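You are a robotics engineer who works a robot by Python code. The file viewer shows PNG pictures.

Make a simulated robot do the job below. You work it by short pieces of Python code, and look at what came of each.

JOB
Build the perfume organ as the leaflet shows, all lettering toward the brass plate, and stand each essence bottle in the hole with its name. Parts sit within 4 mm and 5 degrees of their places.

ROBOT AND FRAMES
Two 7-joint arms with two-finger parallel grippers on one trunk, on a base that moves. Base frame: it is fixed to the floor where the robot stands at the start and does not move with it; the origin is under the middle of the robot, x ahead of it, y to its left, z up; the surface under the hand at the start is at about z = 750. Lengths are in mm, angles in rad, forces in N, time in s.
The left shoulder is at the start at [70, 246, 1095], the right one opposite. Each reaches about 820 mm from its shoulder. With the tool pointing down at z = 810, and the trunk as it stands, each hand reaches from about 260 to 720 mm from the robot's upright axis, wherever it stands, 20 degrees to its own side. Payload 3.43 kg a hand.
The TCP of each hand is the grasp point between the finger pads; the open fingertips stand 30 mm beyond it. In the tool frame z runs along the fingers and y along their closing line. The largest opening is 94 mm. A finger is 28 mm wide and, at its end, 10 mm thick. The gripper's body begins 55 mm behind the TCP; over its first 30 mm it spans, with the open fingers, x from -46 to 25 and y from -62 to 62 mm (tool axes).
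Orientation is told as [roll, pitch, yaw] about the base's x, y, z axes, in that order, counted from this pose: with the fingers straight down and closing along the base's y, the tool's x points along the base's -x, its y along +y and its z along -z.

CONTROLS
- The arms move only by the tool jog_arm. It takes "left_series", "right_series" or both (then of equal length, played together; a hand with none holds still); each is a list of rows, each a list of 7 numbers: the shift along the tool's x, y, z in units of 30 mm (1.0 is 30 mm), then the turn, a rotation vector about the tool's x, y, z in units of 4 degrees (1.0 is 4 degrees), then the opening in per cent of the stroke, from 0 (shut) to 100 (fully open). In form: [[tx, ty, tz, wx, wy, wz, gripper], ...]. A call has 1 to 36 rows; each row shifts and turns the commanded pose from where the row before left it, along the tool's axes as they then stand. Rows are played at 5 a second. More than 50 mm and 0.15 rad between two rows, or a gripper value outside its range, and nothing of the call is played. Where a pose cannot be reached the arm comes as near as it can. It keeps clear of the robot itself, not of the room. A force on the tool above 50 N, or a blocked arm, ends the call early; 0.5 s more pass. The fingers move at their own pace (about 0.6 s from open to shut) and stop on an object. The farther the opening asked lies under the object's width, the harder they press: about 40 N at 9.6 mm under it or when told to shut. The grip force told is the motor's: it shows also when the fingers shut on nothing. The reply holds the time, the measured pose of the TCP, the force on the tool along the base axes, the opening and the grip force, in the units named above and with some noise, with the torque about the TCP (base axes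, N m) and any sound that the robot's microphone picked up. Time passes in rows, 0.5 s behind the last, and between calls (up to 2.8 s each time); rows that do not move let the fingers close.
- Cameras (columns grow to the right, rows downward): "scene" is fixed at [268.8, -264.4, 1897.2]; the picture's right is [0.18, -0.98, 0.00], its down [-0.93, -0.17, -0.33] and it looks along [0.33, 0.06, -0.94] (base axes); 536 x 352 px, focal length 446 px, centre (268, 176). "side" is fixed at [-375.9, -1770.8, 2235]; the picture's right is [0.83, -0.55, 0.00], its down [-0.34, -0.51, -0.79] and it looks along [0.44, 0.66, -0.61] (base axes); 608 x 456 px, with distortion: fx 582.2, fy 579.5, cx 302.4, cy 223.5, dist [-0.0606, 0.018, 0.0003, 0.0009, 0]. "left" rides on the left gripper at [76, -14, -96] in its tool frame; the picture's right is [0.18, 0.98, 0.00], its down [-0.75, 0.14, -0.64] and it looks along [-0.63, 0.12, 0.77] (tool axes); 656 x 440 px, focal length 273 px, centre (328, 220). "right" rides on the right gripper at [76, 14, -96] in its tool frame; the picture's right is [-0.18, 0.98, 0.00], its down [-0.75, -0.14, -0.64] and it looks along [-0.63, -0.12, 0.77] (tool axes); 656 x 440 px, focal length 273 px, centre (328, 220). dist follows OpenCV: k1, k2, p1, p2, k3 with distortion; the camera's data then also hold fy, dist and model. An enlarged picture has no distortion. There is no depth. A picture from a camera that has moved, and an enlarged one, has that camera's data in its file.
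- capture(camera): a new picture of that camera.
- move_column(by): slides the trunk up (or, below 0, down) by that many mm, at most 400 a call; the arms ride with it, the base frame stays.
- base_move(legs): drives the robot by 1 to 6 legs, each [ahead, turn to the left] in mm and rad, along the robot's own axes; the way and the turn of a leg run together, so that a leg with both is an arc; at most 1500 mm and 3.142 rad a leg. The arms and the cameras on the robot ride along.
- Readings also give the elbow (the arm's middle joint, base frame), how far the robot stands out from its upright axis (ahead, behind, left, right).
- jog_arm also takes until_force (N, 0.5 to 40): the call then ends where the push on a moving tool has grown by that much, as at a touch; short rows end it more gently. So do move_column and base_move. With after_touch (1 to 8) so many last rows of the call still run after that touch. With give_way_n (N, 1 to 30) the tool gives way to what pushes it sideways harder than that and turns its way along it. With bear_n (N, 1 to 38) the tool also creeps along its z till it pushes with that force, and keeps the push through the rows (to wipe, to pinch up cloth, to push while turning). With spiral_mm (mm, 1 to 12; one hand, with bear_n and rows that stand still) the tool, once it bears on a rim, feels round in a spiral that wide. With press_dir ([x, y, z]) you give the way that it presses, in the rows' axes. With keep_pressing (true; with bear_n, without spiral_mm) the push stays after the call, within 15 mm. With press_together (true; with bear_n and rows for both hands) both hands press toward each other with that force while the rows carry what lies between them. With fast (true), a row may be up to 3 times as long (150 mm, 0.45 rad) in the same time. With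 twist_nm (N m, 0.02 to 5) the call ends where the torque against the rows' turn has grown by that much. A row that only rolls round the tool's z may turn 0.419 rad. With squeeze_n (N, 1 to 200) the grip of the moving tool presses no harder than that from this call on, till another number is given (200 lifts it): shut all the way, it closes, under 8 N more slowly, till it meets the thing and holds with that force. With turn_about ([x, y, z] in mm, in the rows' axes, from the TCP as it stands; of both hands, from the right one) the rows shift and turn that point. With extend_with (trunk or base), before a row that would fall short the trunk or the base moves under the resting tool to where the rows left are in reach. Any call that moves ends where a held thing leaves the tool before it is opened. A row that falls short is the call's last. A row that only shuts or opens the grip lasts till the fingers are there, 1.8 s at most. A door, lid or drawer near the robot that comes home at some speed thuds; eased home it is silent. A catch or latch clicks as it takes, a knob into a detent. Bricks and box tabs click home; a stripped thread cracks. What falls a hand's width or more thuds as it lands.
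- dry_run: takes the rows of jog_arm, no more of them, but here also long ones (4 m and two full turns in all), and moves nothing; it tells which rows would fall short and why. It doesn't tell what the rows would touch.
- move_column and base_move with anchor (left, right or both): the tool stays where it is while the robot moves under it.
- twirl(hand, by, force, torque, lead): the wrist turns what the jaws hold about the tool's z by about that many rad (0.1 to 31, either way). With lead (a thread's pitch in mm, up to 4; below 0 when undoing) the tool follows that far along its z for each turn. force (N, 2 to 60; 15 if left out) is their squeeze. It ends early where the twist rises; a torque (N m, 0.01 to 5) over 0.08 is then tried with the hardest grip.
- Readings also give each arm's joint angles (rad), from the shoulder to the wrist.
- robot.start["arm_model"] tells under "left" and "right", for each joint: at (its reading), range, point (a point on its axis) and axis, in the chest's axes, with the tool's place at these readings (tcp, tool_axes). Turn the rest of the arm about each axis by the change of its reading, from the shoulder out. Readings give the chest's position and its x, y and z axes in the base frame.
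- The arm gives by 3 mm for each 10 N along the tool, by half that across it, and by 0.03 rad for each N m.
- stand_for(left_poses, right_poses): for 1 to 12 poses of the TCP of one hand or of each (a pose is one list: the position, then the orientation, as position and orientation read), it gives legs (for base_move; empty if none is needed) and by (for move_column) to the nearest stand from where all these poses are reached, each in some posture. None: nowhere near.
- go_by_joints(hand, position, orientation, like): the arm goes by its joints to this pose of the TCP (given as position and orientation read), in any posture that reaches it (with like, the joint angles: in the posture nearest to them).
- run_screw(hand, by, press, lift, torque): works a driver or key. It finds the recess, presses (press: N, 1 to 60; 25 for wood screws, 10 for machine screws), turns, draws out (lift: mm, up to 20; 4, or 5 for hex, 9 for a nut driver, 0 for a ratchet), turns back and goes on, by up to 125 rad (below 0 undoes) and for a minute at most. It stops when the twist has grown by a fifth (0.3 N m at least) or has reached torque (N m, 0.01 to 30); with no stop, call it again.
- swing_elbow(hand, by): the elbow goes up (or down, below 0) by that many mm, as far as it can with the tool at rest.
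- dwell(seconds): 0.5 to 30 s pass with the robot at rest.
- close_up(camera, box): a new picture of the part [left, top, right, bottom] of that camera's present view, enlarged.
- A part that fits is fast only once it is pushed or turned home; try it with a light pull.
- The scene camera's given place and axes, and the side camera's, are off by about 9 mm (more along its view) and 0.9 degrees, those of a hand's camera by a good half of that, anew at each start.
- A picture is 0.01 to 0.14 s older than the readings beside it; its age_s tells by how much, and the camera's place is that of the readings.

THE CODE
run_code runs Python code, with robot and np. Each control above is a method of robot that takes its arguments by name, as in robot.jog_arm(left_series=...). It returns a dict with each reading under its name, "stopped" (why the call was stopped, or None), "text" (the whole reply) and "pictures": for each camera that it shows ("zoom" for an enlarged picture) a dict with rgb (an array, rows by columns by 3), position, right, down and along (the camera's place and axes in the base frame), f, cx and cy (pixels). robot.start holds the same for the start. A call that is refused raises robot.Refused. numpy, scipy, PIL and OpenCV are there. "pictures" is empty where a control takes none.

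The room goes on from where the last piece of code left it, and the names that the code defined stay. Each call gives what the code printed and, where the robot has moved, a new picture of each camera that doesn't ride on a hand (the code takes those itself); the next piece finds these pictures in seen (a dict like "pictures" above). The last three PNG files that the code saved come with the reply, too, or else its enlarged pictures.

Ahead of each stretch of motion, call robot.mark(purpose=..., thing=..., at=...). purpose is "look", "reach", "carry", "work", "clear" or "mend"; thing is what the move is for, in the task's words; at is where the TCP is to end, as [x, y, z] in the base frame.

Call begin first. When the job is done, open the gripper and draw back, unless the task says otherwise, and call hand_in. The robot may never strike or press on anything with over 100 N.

Request:
begin()

```text
The code runs in /workdir/runs/start0.
clock: 0.0
left_position: [595.2, 115.0, 1079.5]
left_orientation: [0.001, 0.001, 0.0]
left_ft_force: [0.1, 0.0, 0.3]
left_wrist_torque: [0.0, 0.02, 0.0]
left_grip_width: 93.9
left_finger_force: 0.1
left_joint angles: [2.449, -0.063, 0.337, 1.072, 0.335, -1.67, 0.836]
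left_elbow: [275.7, 217.0, 1301.2]
right_position: [459.3, -340.0, 1088.2]
right_orientation: [0.0, -0.001, -0.002]
right_ft_force: [0.0, 0.4, -0.6]
right_wrist_torque: [-0.06, -0.01, 0.04]
right_grip_width: 93.9
right_finger_force: 0.1
right_joint angles: [2.957, -0.016, -0.272, 1.775, 0.471, -1.41, 0.112]
right_elbow: [151.7, -250.3, 1375.5]
trunk travel left (down, up): [-675.0, 165.0]
robot x, y, heading: [2.0, 0.3, 0.0]
stands out: [654.0, 272.0, 309.0, 403.0]
chest position: [0.0, 0.2, 1095.7]
chest axes: [[1.0, 0.0, -0.0001], [0.0, 1.0, 0.0001], [0.0001, -0.0001, 1.0]]
at 0 s; pictures: scene, side
```

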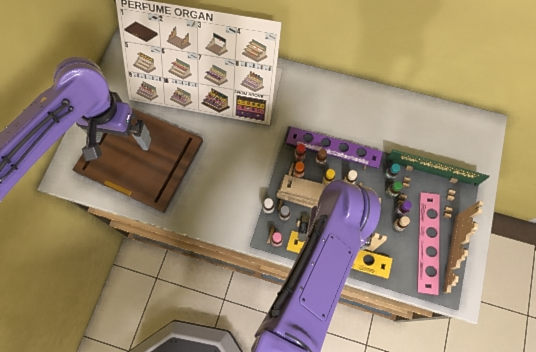

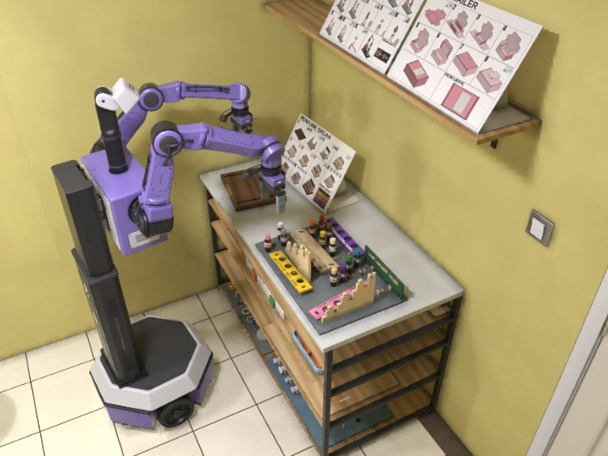

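```python
from PIL import Image
import cv2, os
print(robot.start.keys())
def save(p,name,scale=1):
    im=Image.fromarray(np.asarray(p['rgb']).astype(np.uint8))
    if scale!=1: im=im.resize((int(im.width*scale),int(im.height*scale)),Image.LANCZOS)
    im.save(name)
r=robot.close_up(camera='scene',box=[110,0,290,130])
print(r['text']); print({k:(v if k!='rgb' else v.shape) for k,v in r['pictures']['zoom'].items()})
save(r['pictures']['zoom'],'a.png')
L=robot.capture(camera='left');R=robot.capture(camera='right')
save(L['pictures']['left'],'b.png',2);save(R['pictures']['right'],'c.png',2)
print(L['text'])
```

```text
dict_keys(['stopped', 'text', 'clock', 'left_position', 'left_orientation', 'left_ft_force', 'left_wrist_torque', 'left_grip_width', 'left_finger_force', 'left_joint angles', 'left_elbow', 'right_position', 'right_orientation', 'right_ft_force', 'right_wrist_torque', 'right_grip_width', 'right_finger_force', 'right_joint angles', 'right_elbow', 'trunk travel left (down, up)', 'robot x, y, heading', 'stands out', 'chest position', 'chest axes', 'pictures', 'arm_model'])
2.71 times; it has an f, cx and cy of its own
{'position': array([ 268.8, -264.4, 1897.2]), 'right': array([ 0.1778, -0.9841,  0.    ]), 'down': array([-0.9278, -0.1677, -0.3332]), 'along': array([ 0.3279,  0.0593, -0.9429]), 'f': 1207.3, 'cx': 452.1, 'cy': 476.6, 'age_s': 0.106, 'rgb': (352, 536, 3)}
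taken
at 0 s; pictures: a.png, b.png, c.png
```

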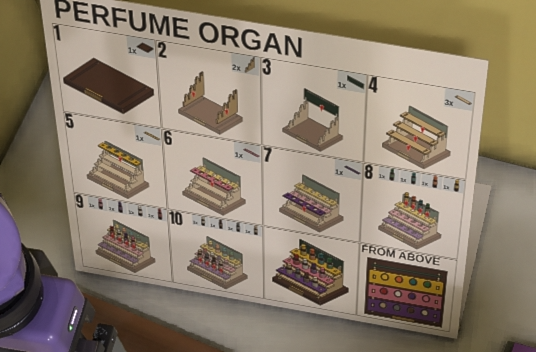

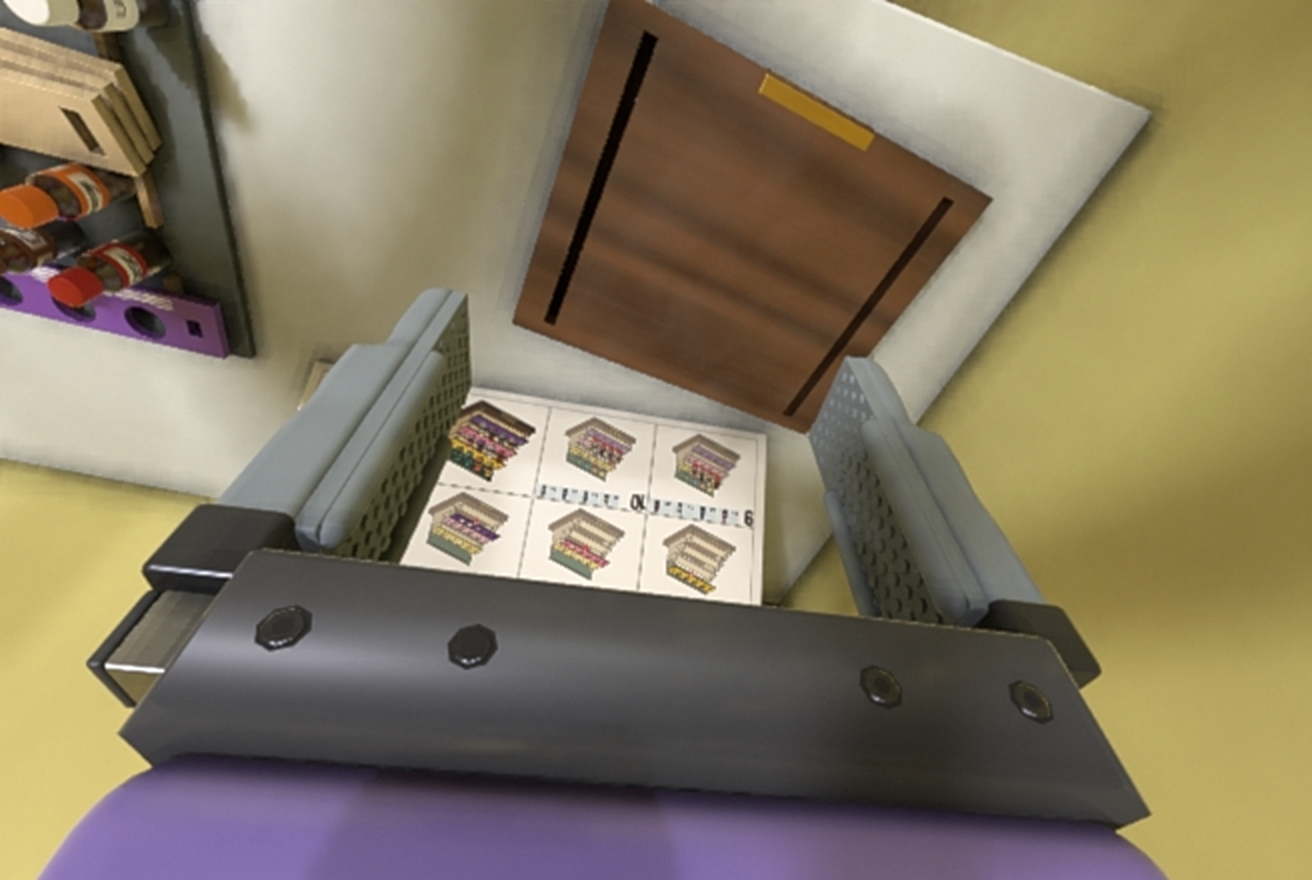

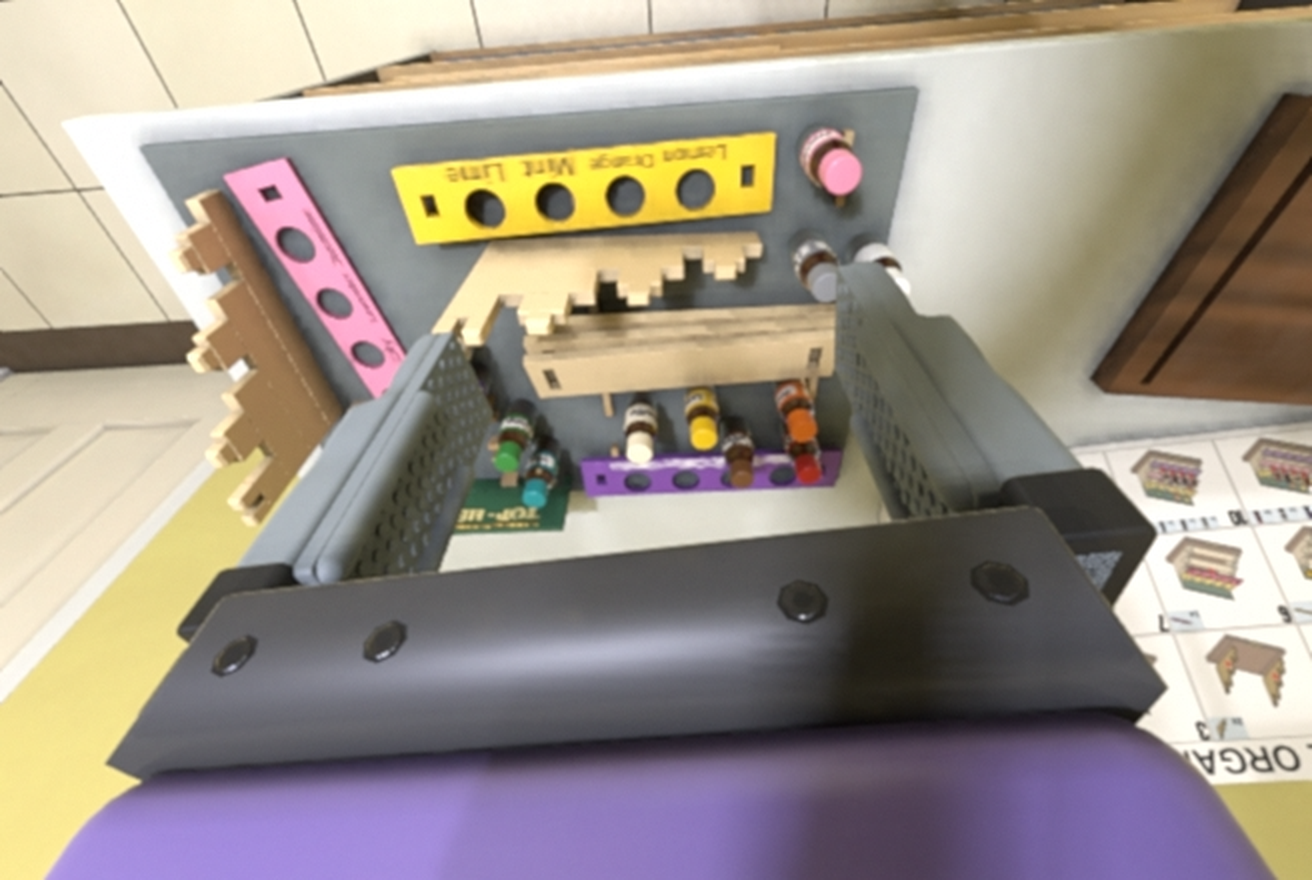

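```python
def zoom(cam,box,name=None,scale=2):
    r=robot.close_up(camera=cam,box=[int(b) for b in box]); p=r['pictures']['zoom']
    if name: save(p,name,scale)
    return p
zoom('scene',[122,5,212,64],'a.png',2.5)
zoom('scene',[195,12,285,71],'b.png',2.5)
zoom('scene',[125,42,215,101],'c.png',2.5);
```

```text
at 0 s; pictures: a.png, b.png, c.png
```

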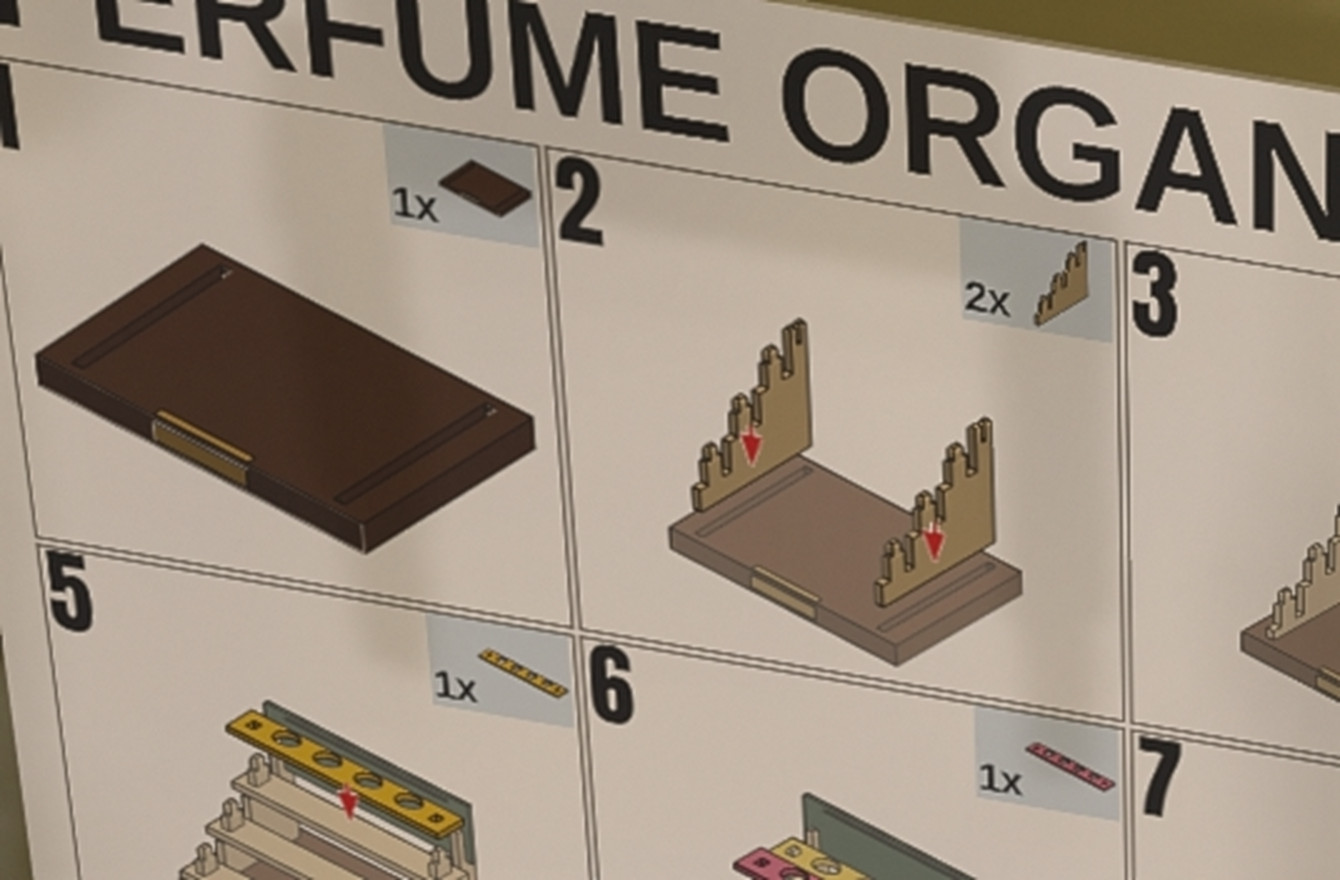

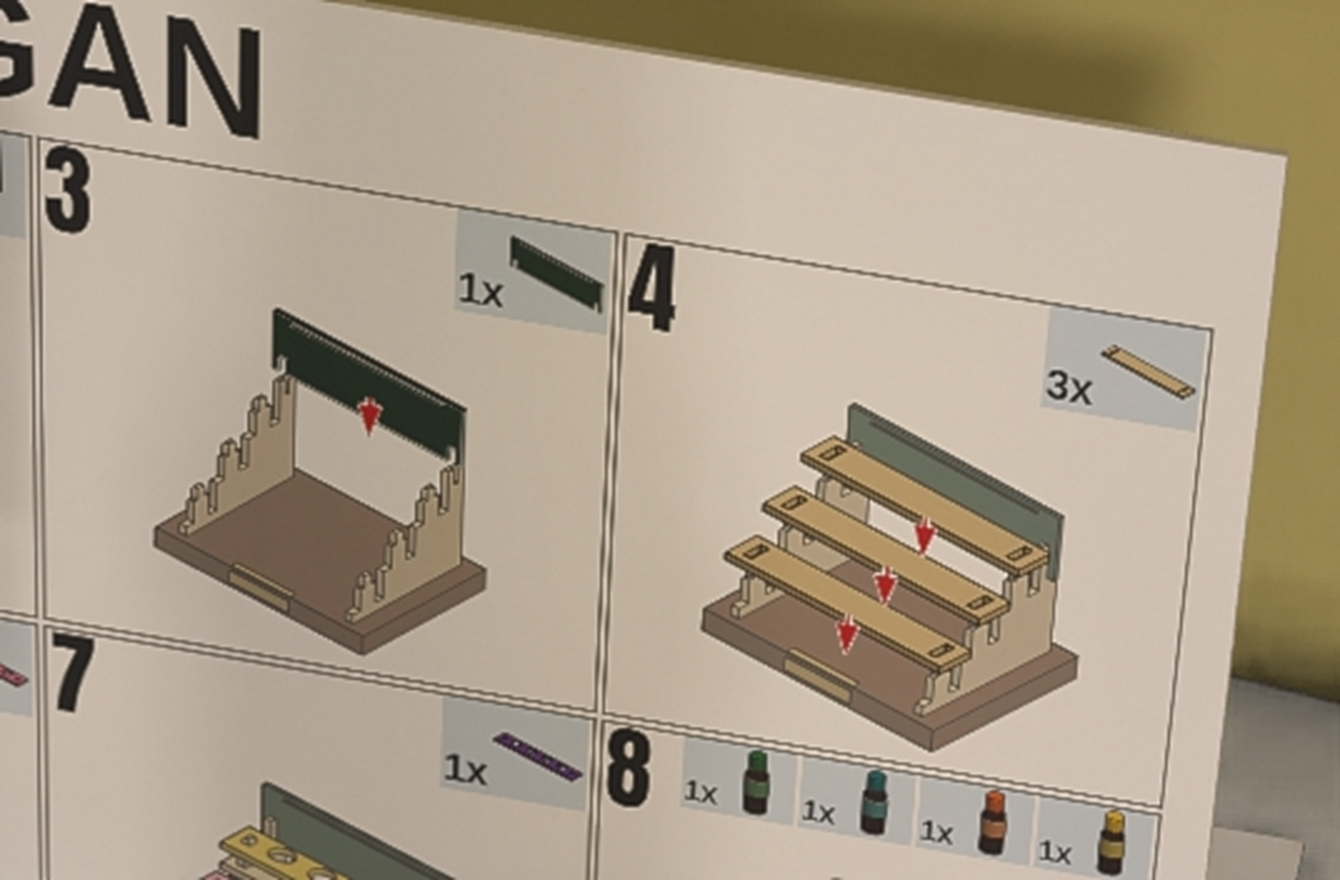

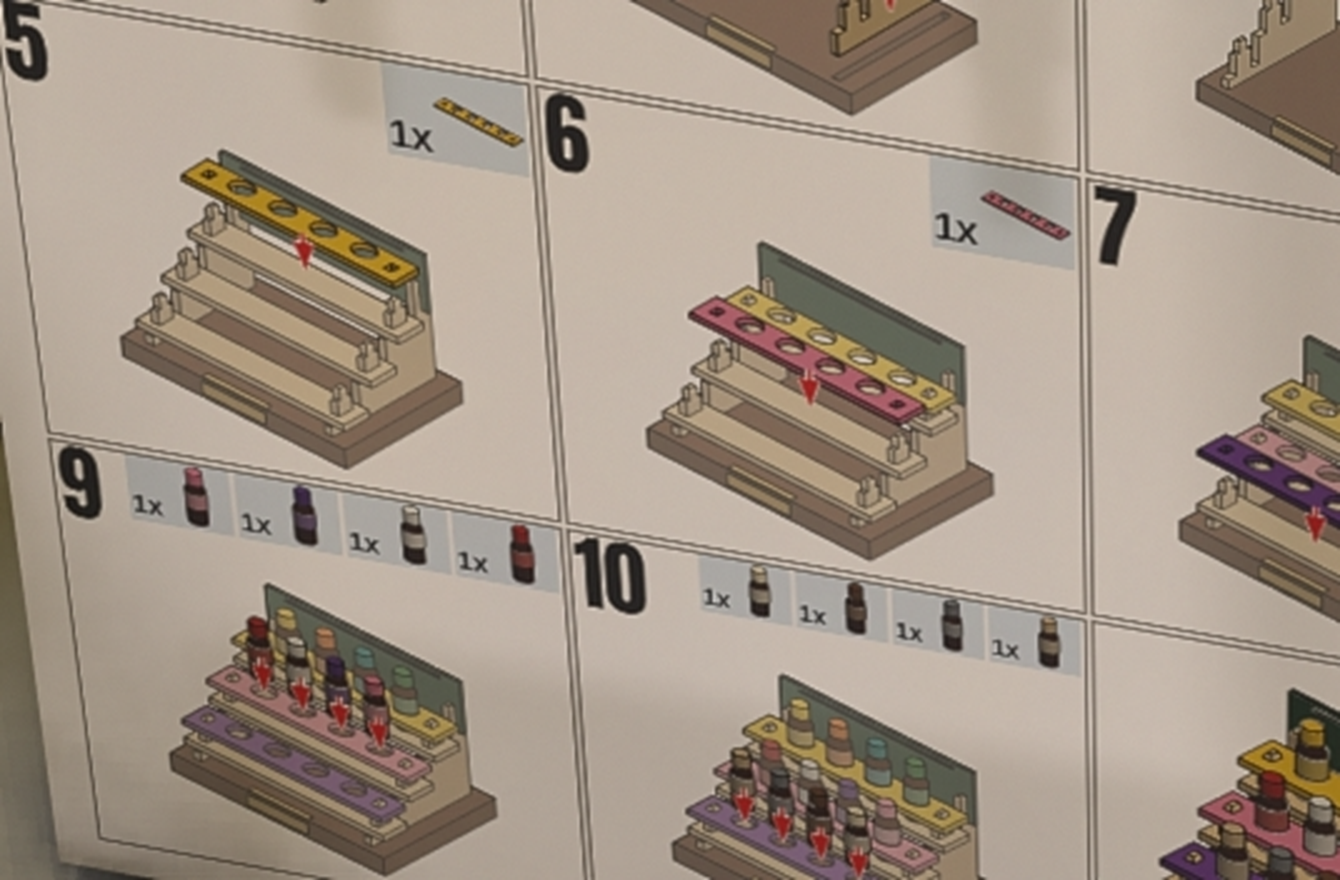

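```python
zoom('scene',[190,62,280,121],'a.png',2.5)
zoom('scene',[240,110,400,215],'b.png',2.5)
zoom('scene',[340,140,500,320],'c.png',2.5);
```

```text
at 0 s; pictures: a.png, b.png, c.png
```

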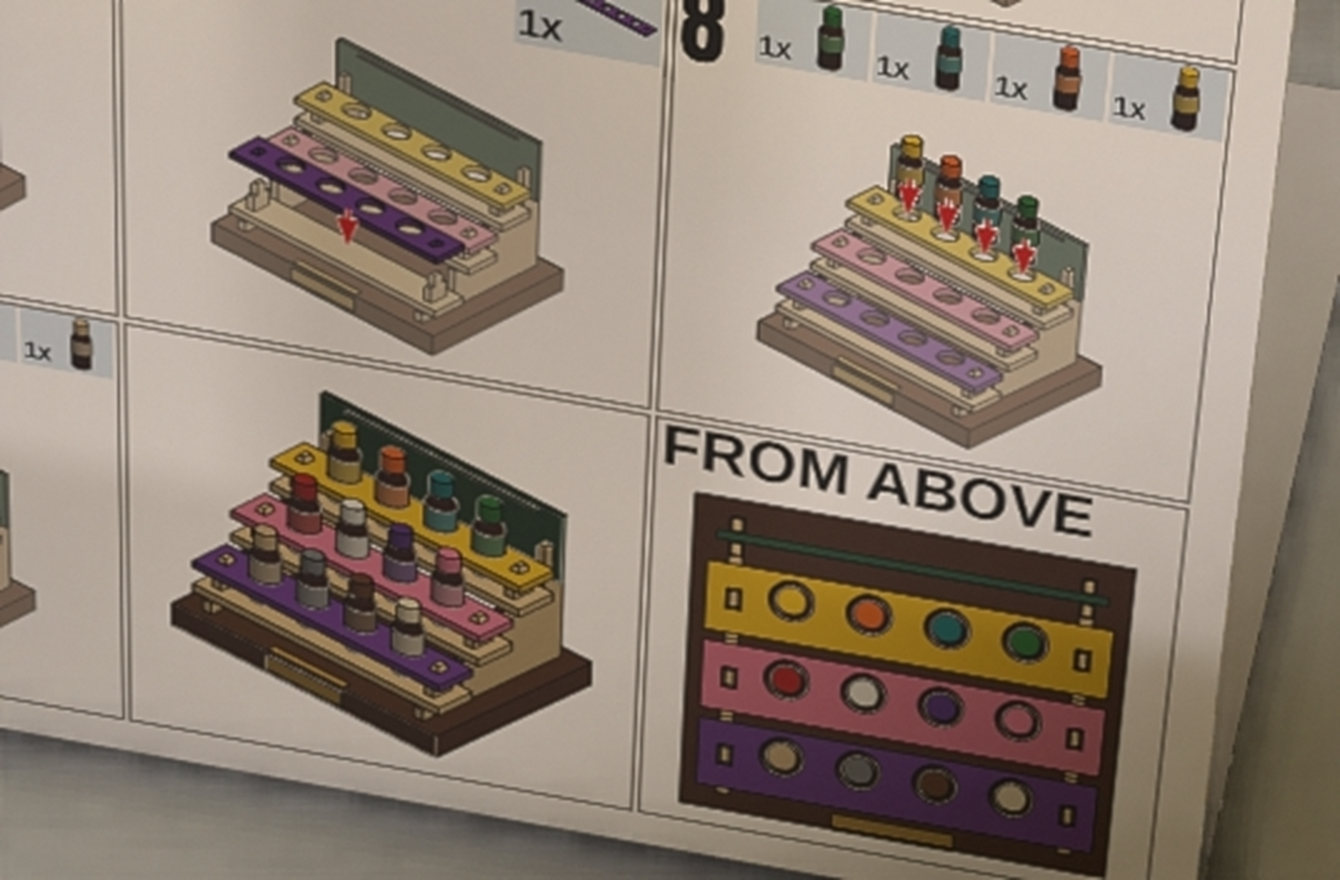

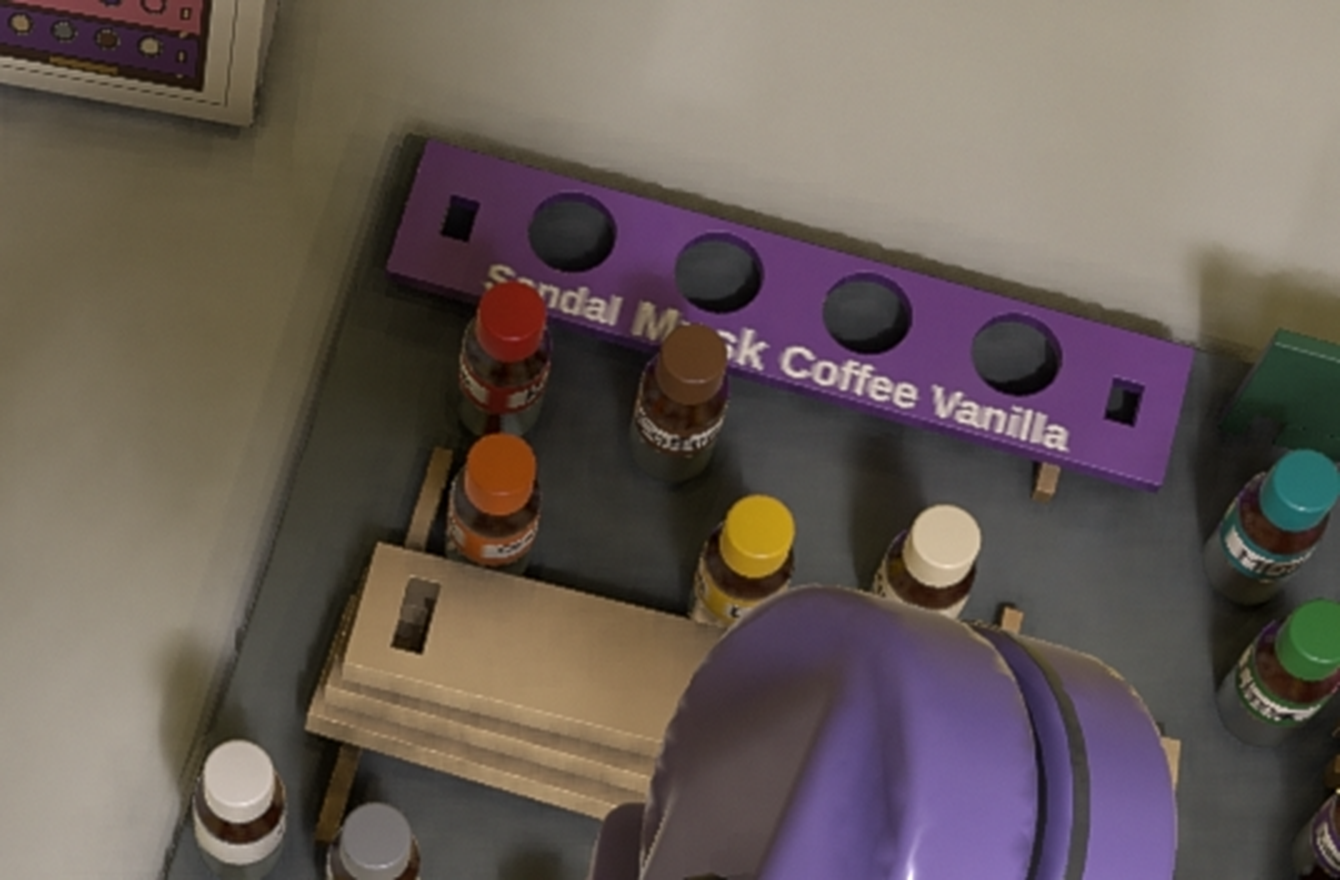

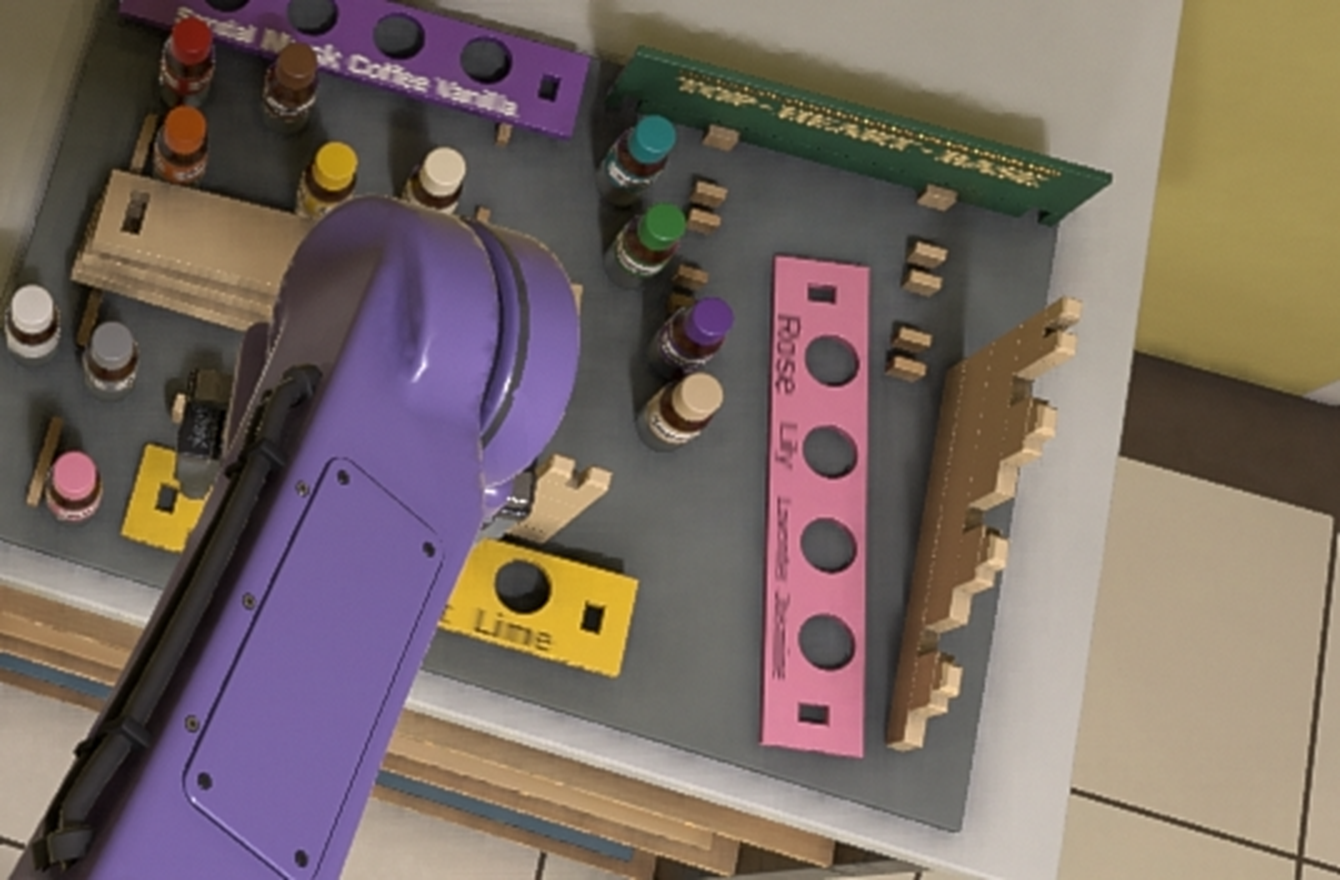

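```python
zoom('side',[250,205,410,335],'a.png',2.2)
zoom('side',[215,150,315,225],'b.png',2.2)
zoom('right',[180,40,480,270],'c.png',2.0);
```

```text
at 0 s; pictures: a.png, b.png, c.png
```

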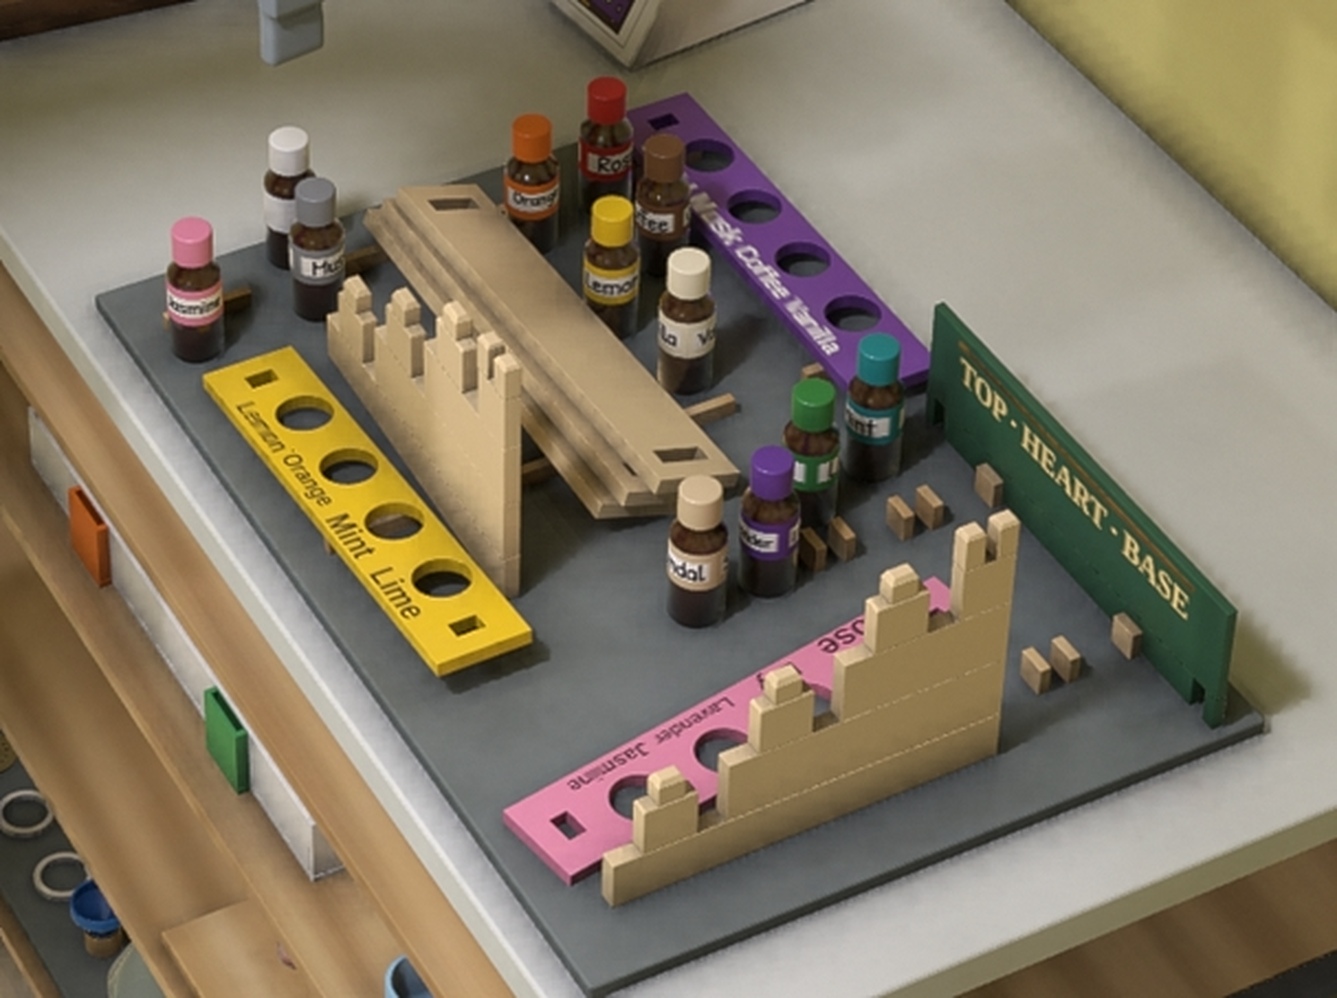

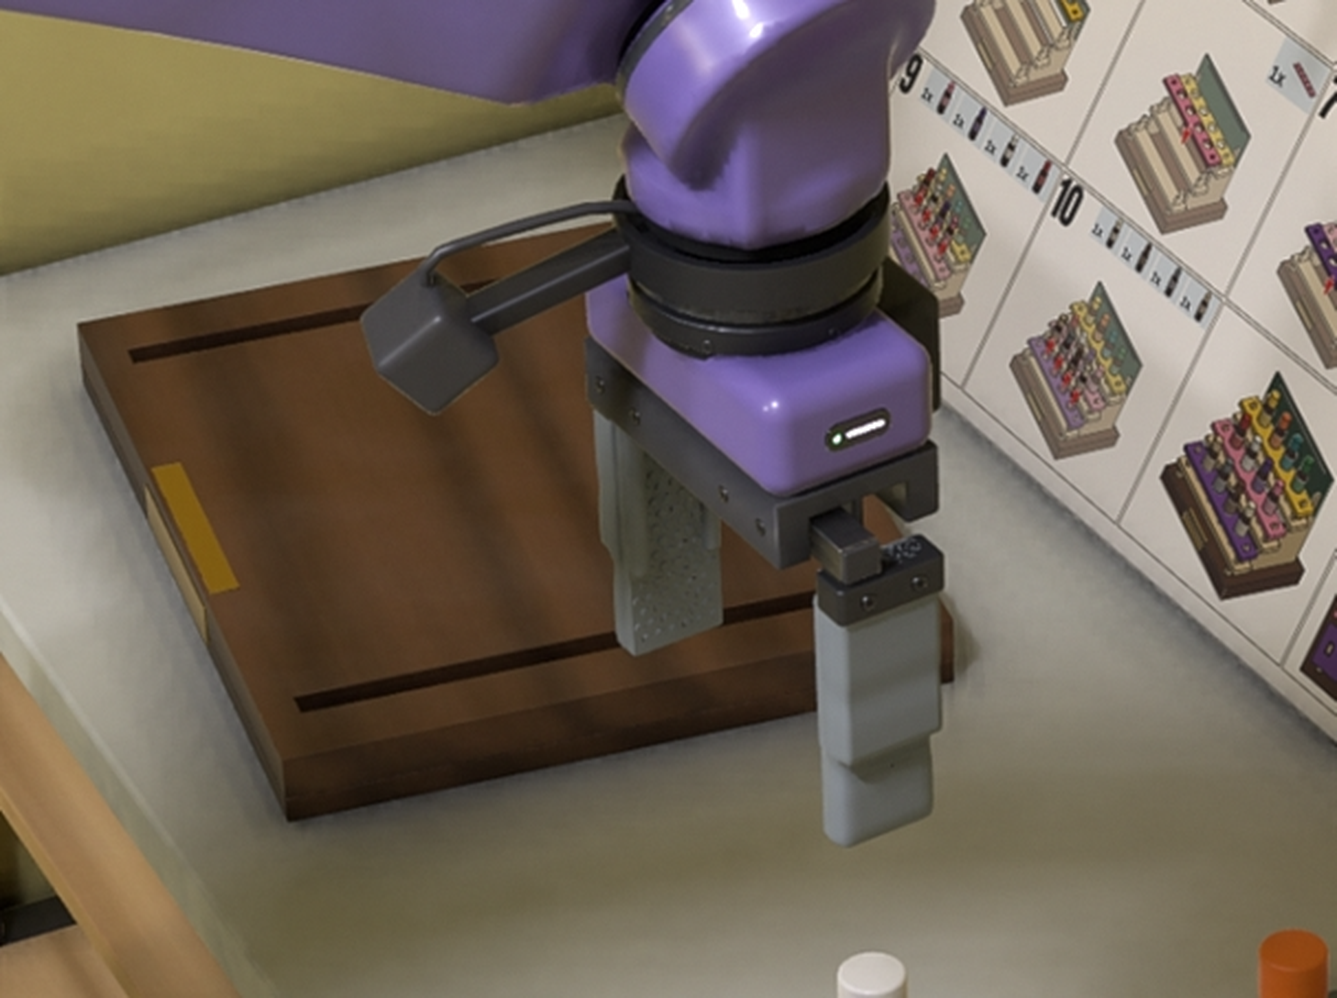

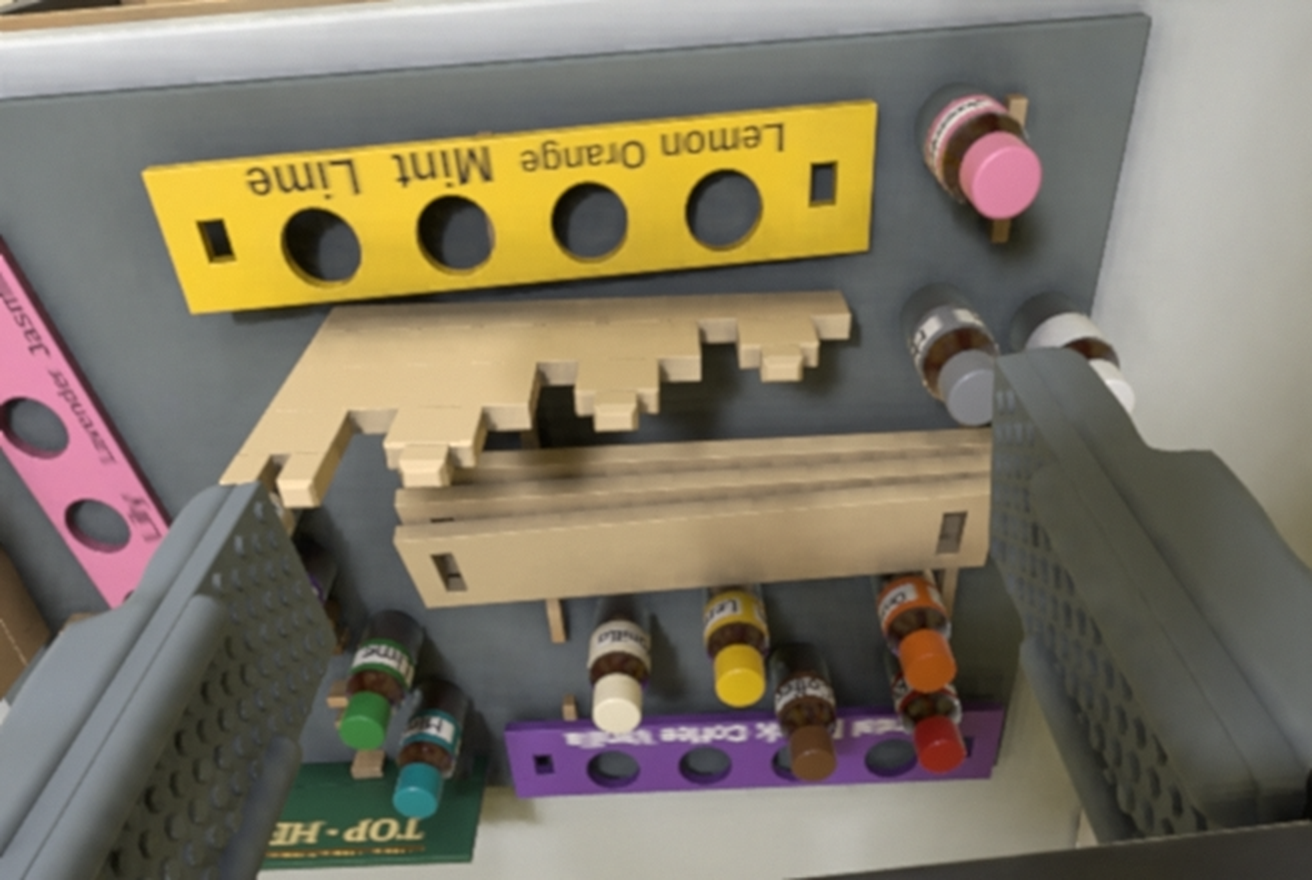

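```python
lib = r'''
import numpy as np, cv2, pickle
from PIL import Image, ImageDraw
from scipy.spatial.transform import Rotation as Rot
from scipy.optimize import least_squares
from scipy import ndimage as ndi
V={}   # views
CAL={c:np.zeros(6) for c in ['scene','side','left','right']}  # rotvec (cam frame), shift (cam frame)
SIZE={'scene':(536,352),'side':(608,456),'left':(656,440),'right':(656,440)}
def mkview(p,cam,scale=1.0):
    img=np.asarray(p['rgb']).astype(np.uint8)
    R=np.stack([p['right'],p['down'],p['along']],1).astype(float)
    u,_,vt=np.linalg.svd(R); R=u@vt
    if scale!=1:
        img=cv2.resize(img,None,fx=scale,fy=scale,interpolation=cv2.INTER_CUBIC)
    # pixel coords: continuous, pixel i covers [i,i+1]
    return dict(cam=cam,img=img,R=R,p=np.array(p['position'],float),f=p['f']*scale,fy=p.get('fy',p['f'])*scale,cx=p['cx']*scale,cy=p['cy']*scale)
def pose(v,cal=None):
    c=(cal or CAL)[v['cam']]
    return v['R']@Rot.from_rotvec(c[:3]).as_matrix(), v['p']+v['R']@c[3:6]
def proj(v,P,cal=None):
    if isinstance(v,str): v=V[v]
    R,p=pose(v,cal); Q=(np.asarray(P,float)-p)@R
    return np.stack([v['cx']+v['f']*Q[...,0]/Q[...,2], v['cy']+v['fy']*Q[...,1]/Q[...,2]],-1)
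def ray(v,uv,cal=None):
    if isinstance(v,str): v=V[v]
    R,p=pose(v,cal); d=R@np.array([(uv[0]-v['cx'])/v['f'],(uv[1]-v['cy'])/v['fy'],1.0])
    return p,d/np.linalg.norm(d)
def onz(v,uv,z,cal=None):
    p,d=ray(v,uv,cal); return p+d*(z-p[2])/d[2]
def onplane(v,uv,P0,n):
    p,d=ray(v,uv); return p+d*np.dot(np.array(P0)-p,n)/np.dot(d,n)
def tri(obs,cal=None):
    A=np.zeros((3,3));b=np.zeros(3);rs=[]
    for v,uv in obs:
        p,d=ray(v,uv,cal);M=np.eye(3)-np.outer(d,d);A+=M;b+=M@p;rs.append((p,M))
    X=np.linalg.solve(A,b)
    return X,[float(np.linalg.norm(M@(X-p))) for p,M in rs]
def show(v,fn,segs=None,pts=None,ticks=True,gain=1.0,gamma=1.0):
    if isinstance(v,str): v=V[v]
    a=v['img'].astype(float)
    a=np.clip(255*(a*gain/255)**gamma,0,255).astype(np.uint8).copy()
    if segs is not None:
        for s in segs:
            q=proj(v,np.array(s[:2]))-0.5
            if np.abs(q).max()<1e4:
                cv2.line(a,tuple(int(x*16) for x in q[0]),tuple(int(x*16) for x in q[1]),(0,255,255) if len(s)<3 else s[2],1,cv2.LINE_AA,4)
    if pts is not None:
        for P in pts:
            q=proj(v,P)-0.5
            if np.abs(q).max()<1e4: cv2.circle(a,tuple(int(x*16) for x in q),3*16,(255,0,0),1,cv2.LINE_AA,4)
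    if ticks:
        h,w=a.shape[:2]
        for x in range(0,w,100):
            cv2.line(a,(x,0),(x,8),(255,255,0),1);cv2.putText(a,str(x),(x+2,18),0,0.38,(255,255,0),1,cv2.LINE_AA)
        for y in range(100,h,100):
            cv2.line(a,(0,y),(8,y),(255,255,0),1);cv2.putText(a,str(y),(10,y+4),0,0.38,(255,255,0),1,cv2.LINE_AA)
    Image.fromarray(a).save(fn)
def Z(name,cam,box,scale=2.0,fn=None,**k):
    r=robot.close_up(camera=cam,box=[int(round(b)) for b in box])
    V[name]=mkview(r['pictures']['zoom'],cam,scale)
    if fn: show(name,fn,**k)
    return V[name]
'''
open('lib.py','w').write(lib); exec(lib)
Z('sc_base','scene',[65,100,215,220],2.4,'a.png',gain=1.3)
Z('sd_base','side',[215,155,305,222],2.2,'b.png')
Z('l_base','left',[240,0,510,230],2.0,'c.png')
for k in V: print(k,V[k]['f'],V[k]['fy'],V[k]['cx'],V[k]['cy'],V[k]['img'].shape, V[k]['R'].round(4).tolist())
print(robot.start['arm_model'])
print({k:{a:b for a,b in v.items() if a!='rgb'} for k,v in robot.start['pictures'].items()})
```

```text
sc_base 3138.96 3138.96 1544.3999999999999 534.96 (845, 1286, 3) [[0.1778, -0.9278, 0.3279], [-0.9841, -0.1677, 0.0593], [-0.0, -0.3332, -0.9429]]
sd_base 8628.62 8628.62 1298.2200000000003 1022.1200000000001 (999, 1338, 3) [[0.8327, -0.3368, 0.4395], [-0.5537, -0.5065, 0.661], [-0.0, -0.7937, -0.6083]]
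l_base 1042.8 1042.8 476.2 841.8 (880, 1312, 3) [[-0.1816, 0.7539, 0.6314], [0.9834, 0.1387, 0.1172], [0.0008, 0.6422, -0.7666]]
{'left': {'at': [2.44852, -0.06231, 0.33772, 1.07111, 0.3351, -1.6708, 0.83636], 'range': [[-1.15192, 2.96706], [-0.40143, 2.56563], [-2.56563, 2.56563], [0.03491, 2.51327], [-2.86234, 2.86234], [-2.86234, 2.86234], [-3.00197, 3.00197]], 'point': [[69.8, 177.1, 0.1], [69.8, 246.4, 0.1], [125.2, 241.0, 66.8], [275.6, 218.5, 204.0], [381.7, 187.4, 214.1], [593.5, 114.6, 174.3], [593.5, 114.6, 119.3]], 'axis': [[0.0, -1.0, 0.0001], [-0.7693, 0.0, 0.6389], [-0.6376, 0.0622, -0.7678], [0.2924, 0.9417, -0.1665], [-0.9311, 0.3201, 0.175], [-0.6427, -0.5804, 0.5001], [-0.0002, 0.0001, 1.0]], 'slides': [False, False, False, False, False, False, False], 'tcp': [593.5, 114.5, -15.7], 'tool_axes': [[-1.0, -0.0002, -0.0002], [-0.0002, 1.0, -0.0002], [0.0002, -0.0001, -1.0]]}, 'right': {'at': [2.95694, -0.01501, -0.27297, 1.77587, 0.47106, -1.41075, 0.11118], 'range': [[-1.15192, 2.96706], [-0.40143, 2.56563], [-2.56563, 2.56563], [0.03491, 2.51327], [-2.86234, 2.86234], [-2.86234, 2.86234], [-3.00197, 3.00197]], 'point': [[69.8, -177.0, 0.1], [69.8, -246.2, 0.1], [85.8, -244.9, 85.5], [151.0, -249.8, 279.6], [257.4, -279.6, 267.6], [459.8, -340.3, 183.6], [459.9, -340.3, 128.6]], 'axis': [[0.0, -1.0, 0.0001], [0.983, 0.0, -0.1834], [0.1834, 0.015, 0.9829], [0.2624, 0.9629, -0.0637], [0.8902, -0.267, -0.3692], [0.0964, -0.8607, -0.4999], [0.0005, -0.0002, -1.0]], 'slides': [False, False, False, False, False, False, False], 'tcp': [459.9, -340.4, -6.4], 'tool_axes': [[-1.0, -0.0001, -0.0005], [-0.0001, 1.0, -0.0002], [0.0005, -0.0002, -1.0]]}}
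{'scene': {'position': array([ 268.8, -264.4, 1897.2]), 'right': array([ 0.1778, -0.9841,  0.    ]), 'down': array([-0.9278, -0.1677, -0.3332]), 'along': array([ 0.3279,  0.0593, -0.9429]), 'f': 445.9, 'cx': 268.0, 'cy': 176.0, 'age_s': 0.106}, 'right': {'position': array([ 383.6, -326.3, 1184. ]), 'right': array([ 1.848e-01,  9.827e-01, -2.000e-04]), 'down': array([ 0.7542, -0.1417,  0.6412]), 'along': array([ 0.6301, -0.1187, -0.7674]), 'f': 272.6, 'cx': 328.0, 'cy': 220.0, 'age_s': 0.054}, 'left': {'position': array([ 518.4,   99.8, 1175.7]), 'right': array([-1.816e-01,  9.834e-01,  8.000e-04]), 'down': array([0.754 , 0.1387, 0.6422]), 'along': array([ 0.6314,  0.1172, -0.7666]), 'f': 272.6, 'cx': 328.0, 'cy': 220.0, 'age_s': 0.04}, 'side': {'position': array([ -375.9, -1770.8,  2235. ]), 'right': array([ 0.8327, -0.5537,  0.    ]), 'down': array([-0.3368, -0.5065, -0.7937]), 'along': array([ 0.4395,  0.661 , -0.6083]), 'f': 582.2, 'cx': 302.4, 'cy': 223.5, 'fy': 579.5, 'dist': array([-0.0606,  0.018 ,  0.0003,  0.0009,  0.    ]), 'model': 'radial', 'age_s': 0.107}}
at 0 s; pictures: a.png, b.png, c.png
```

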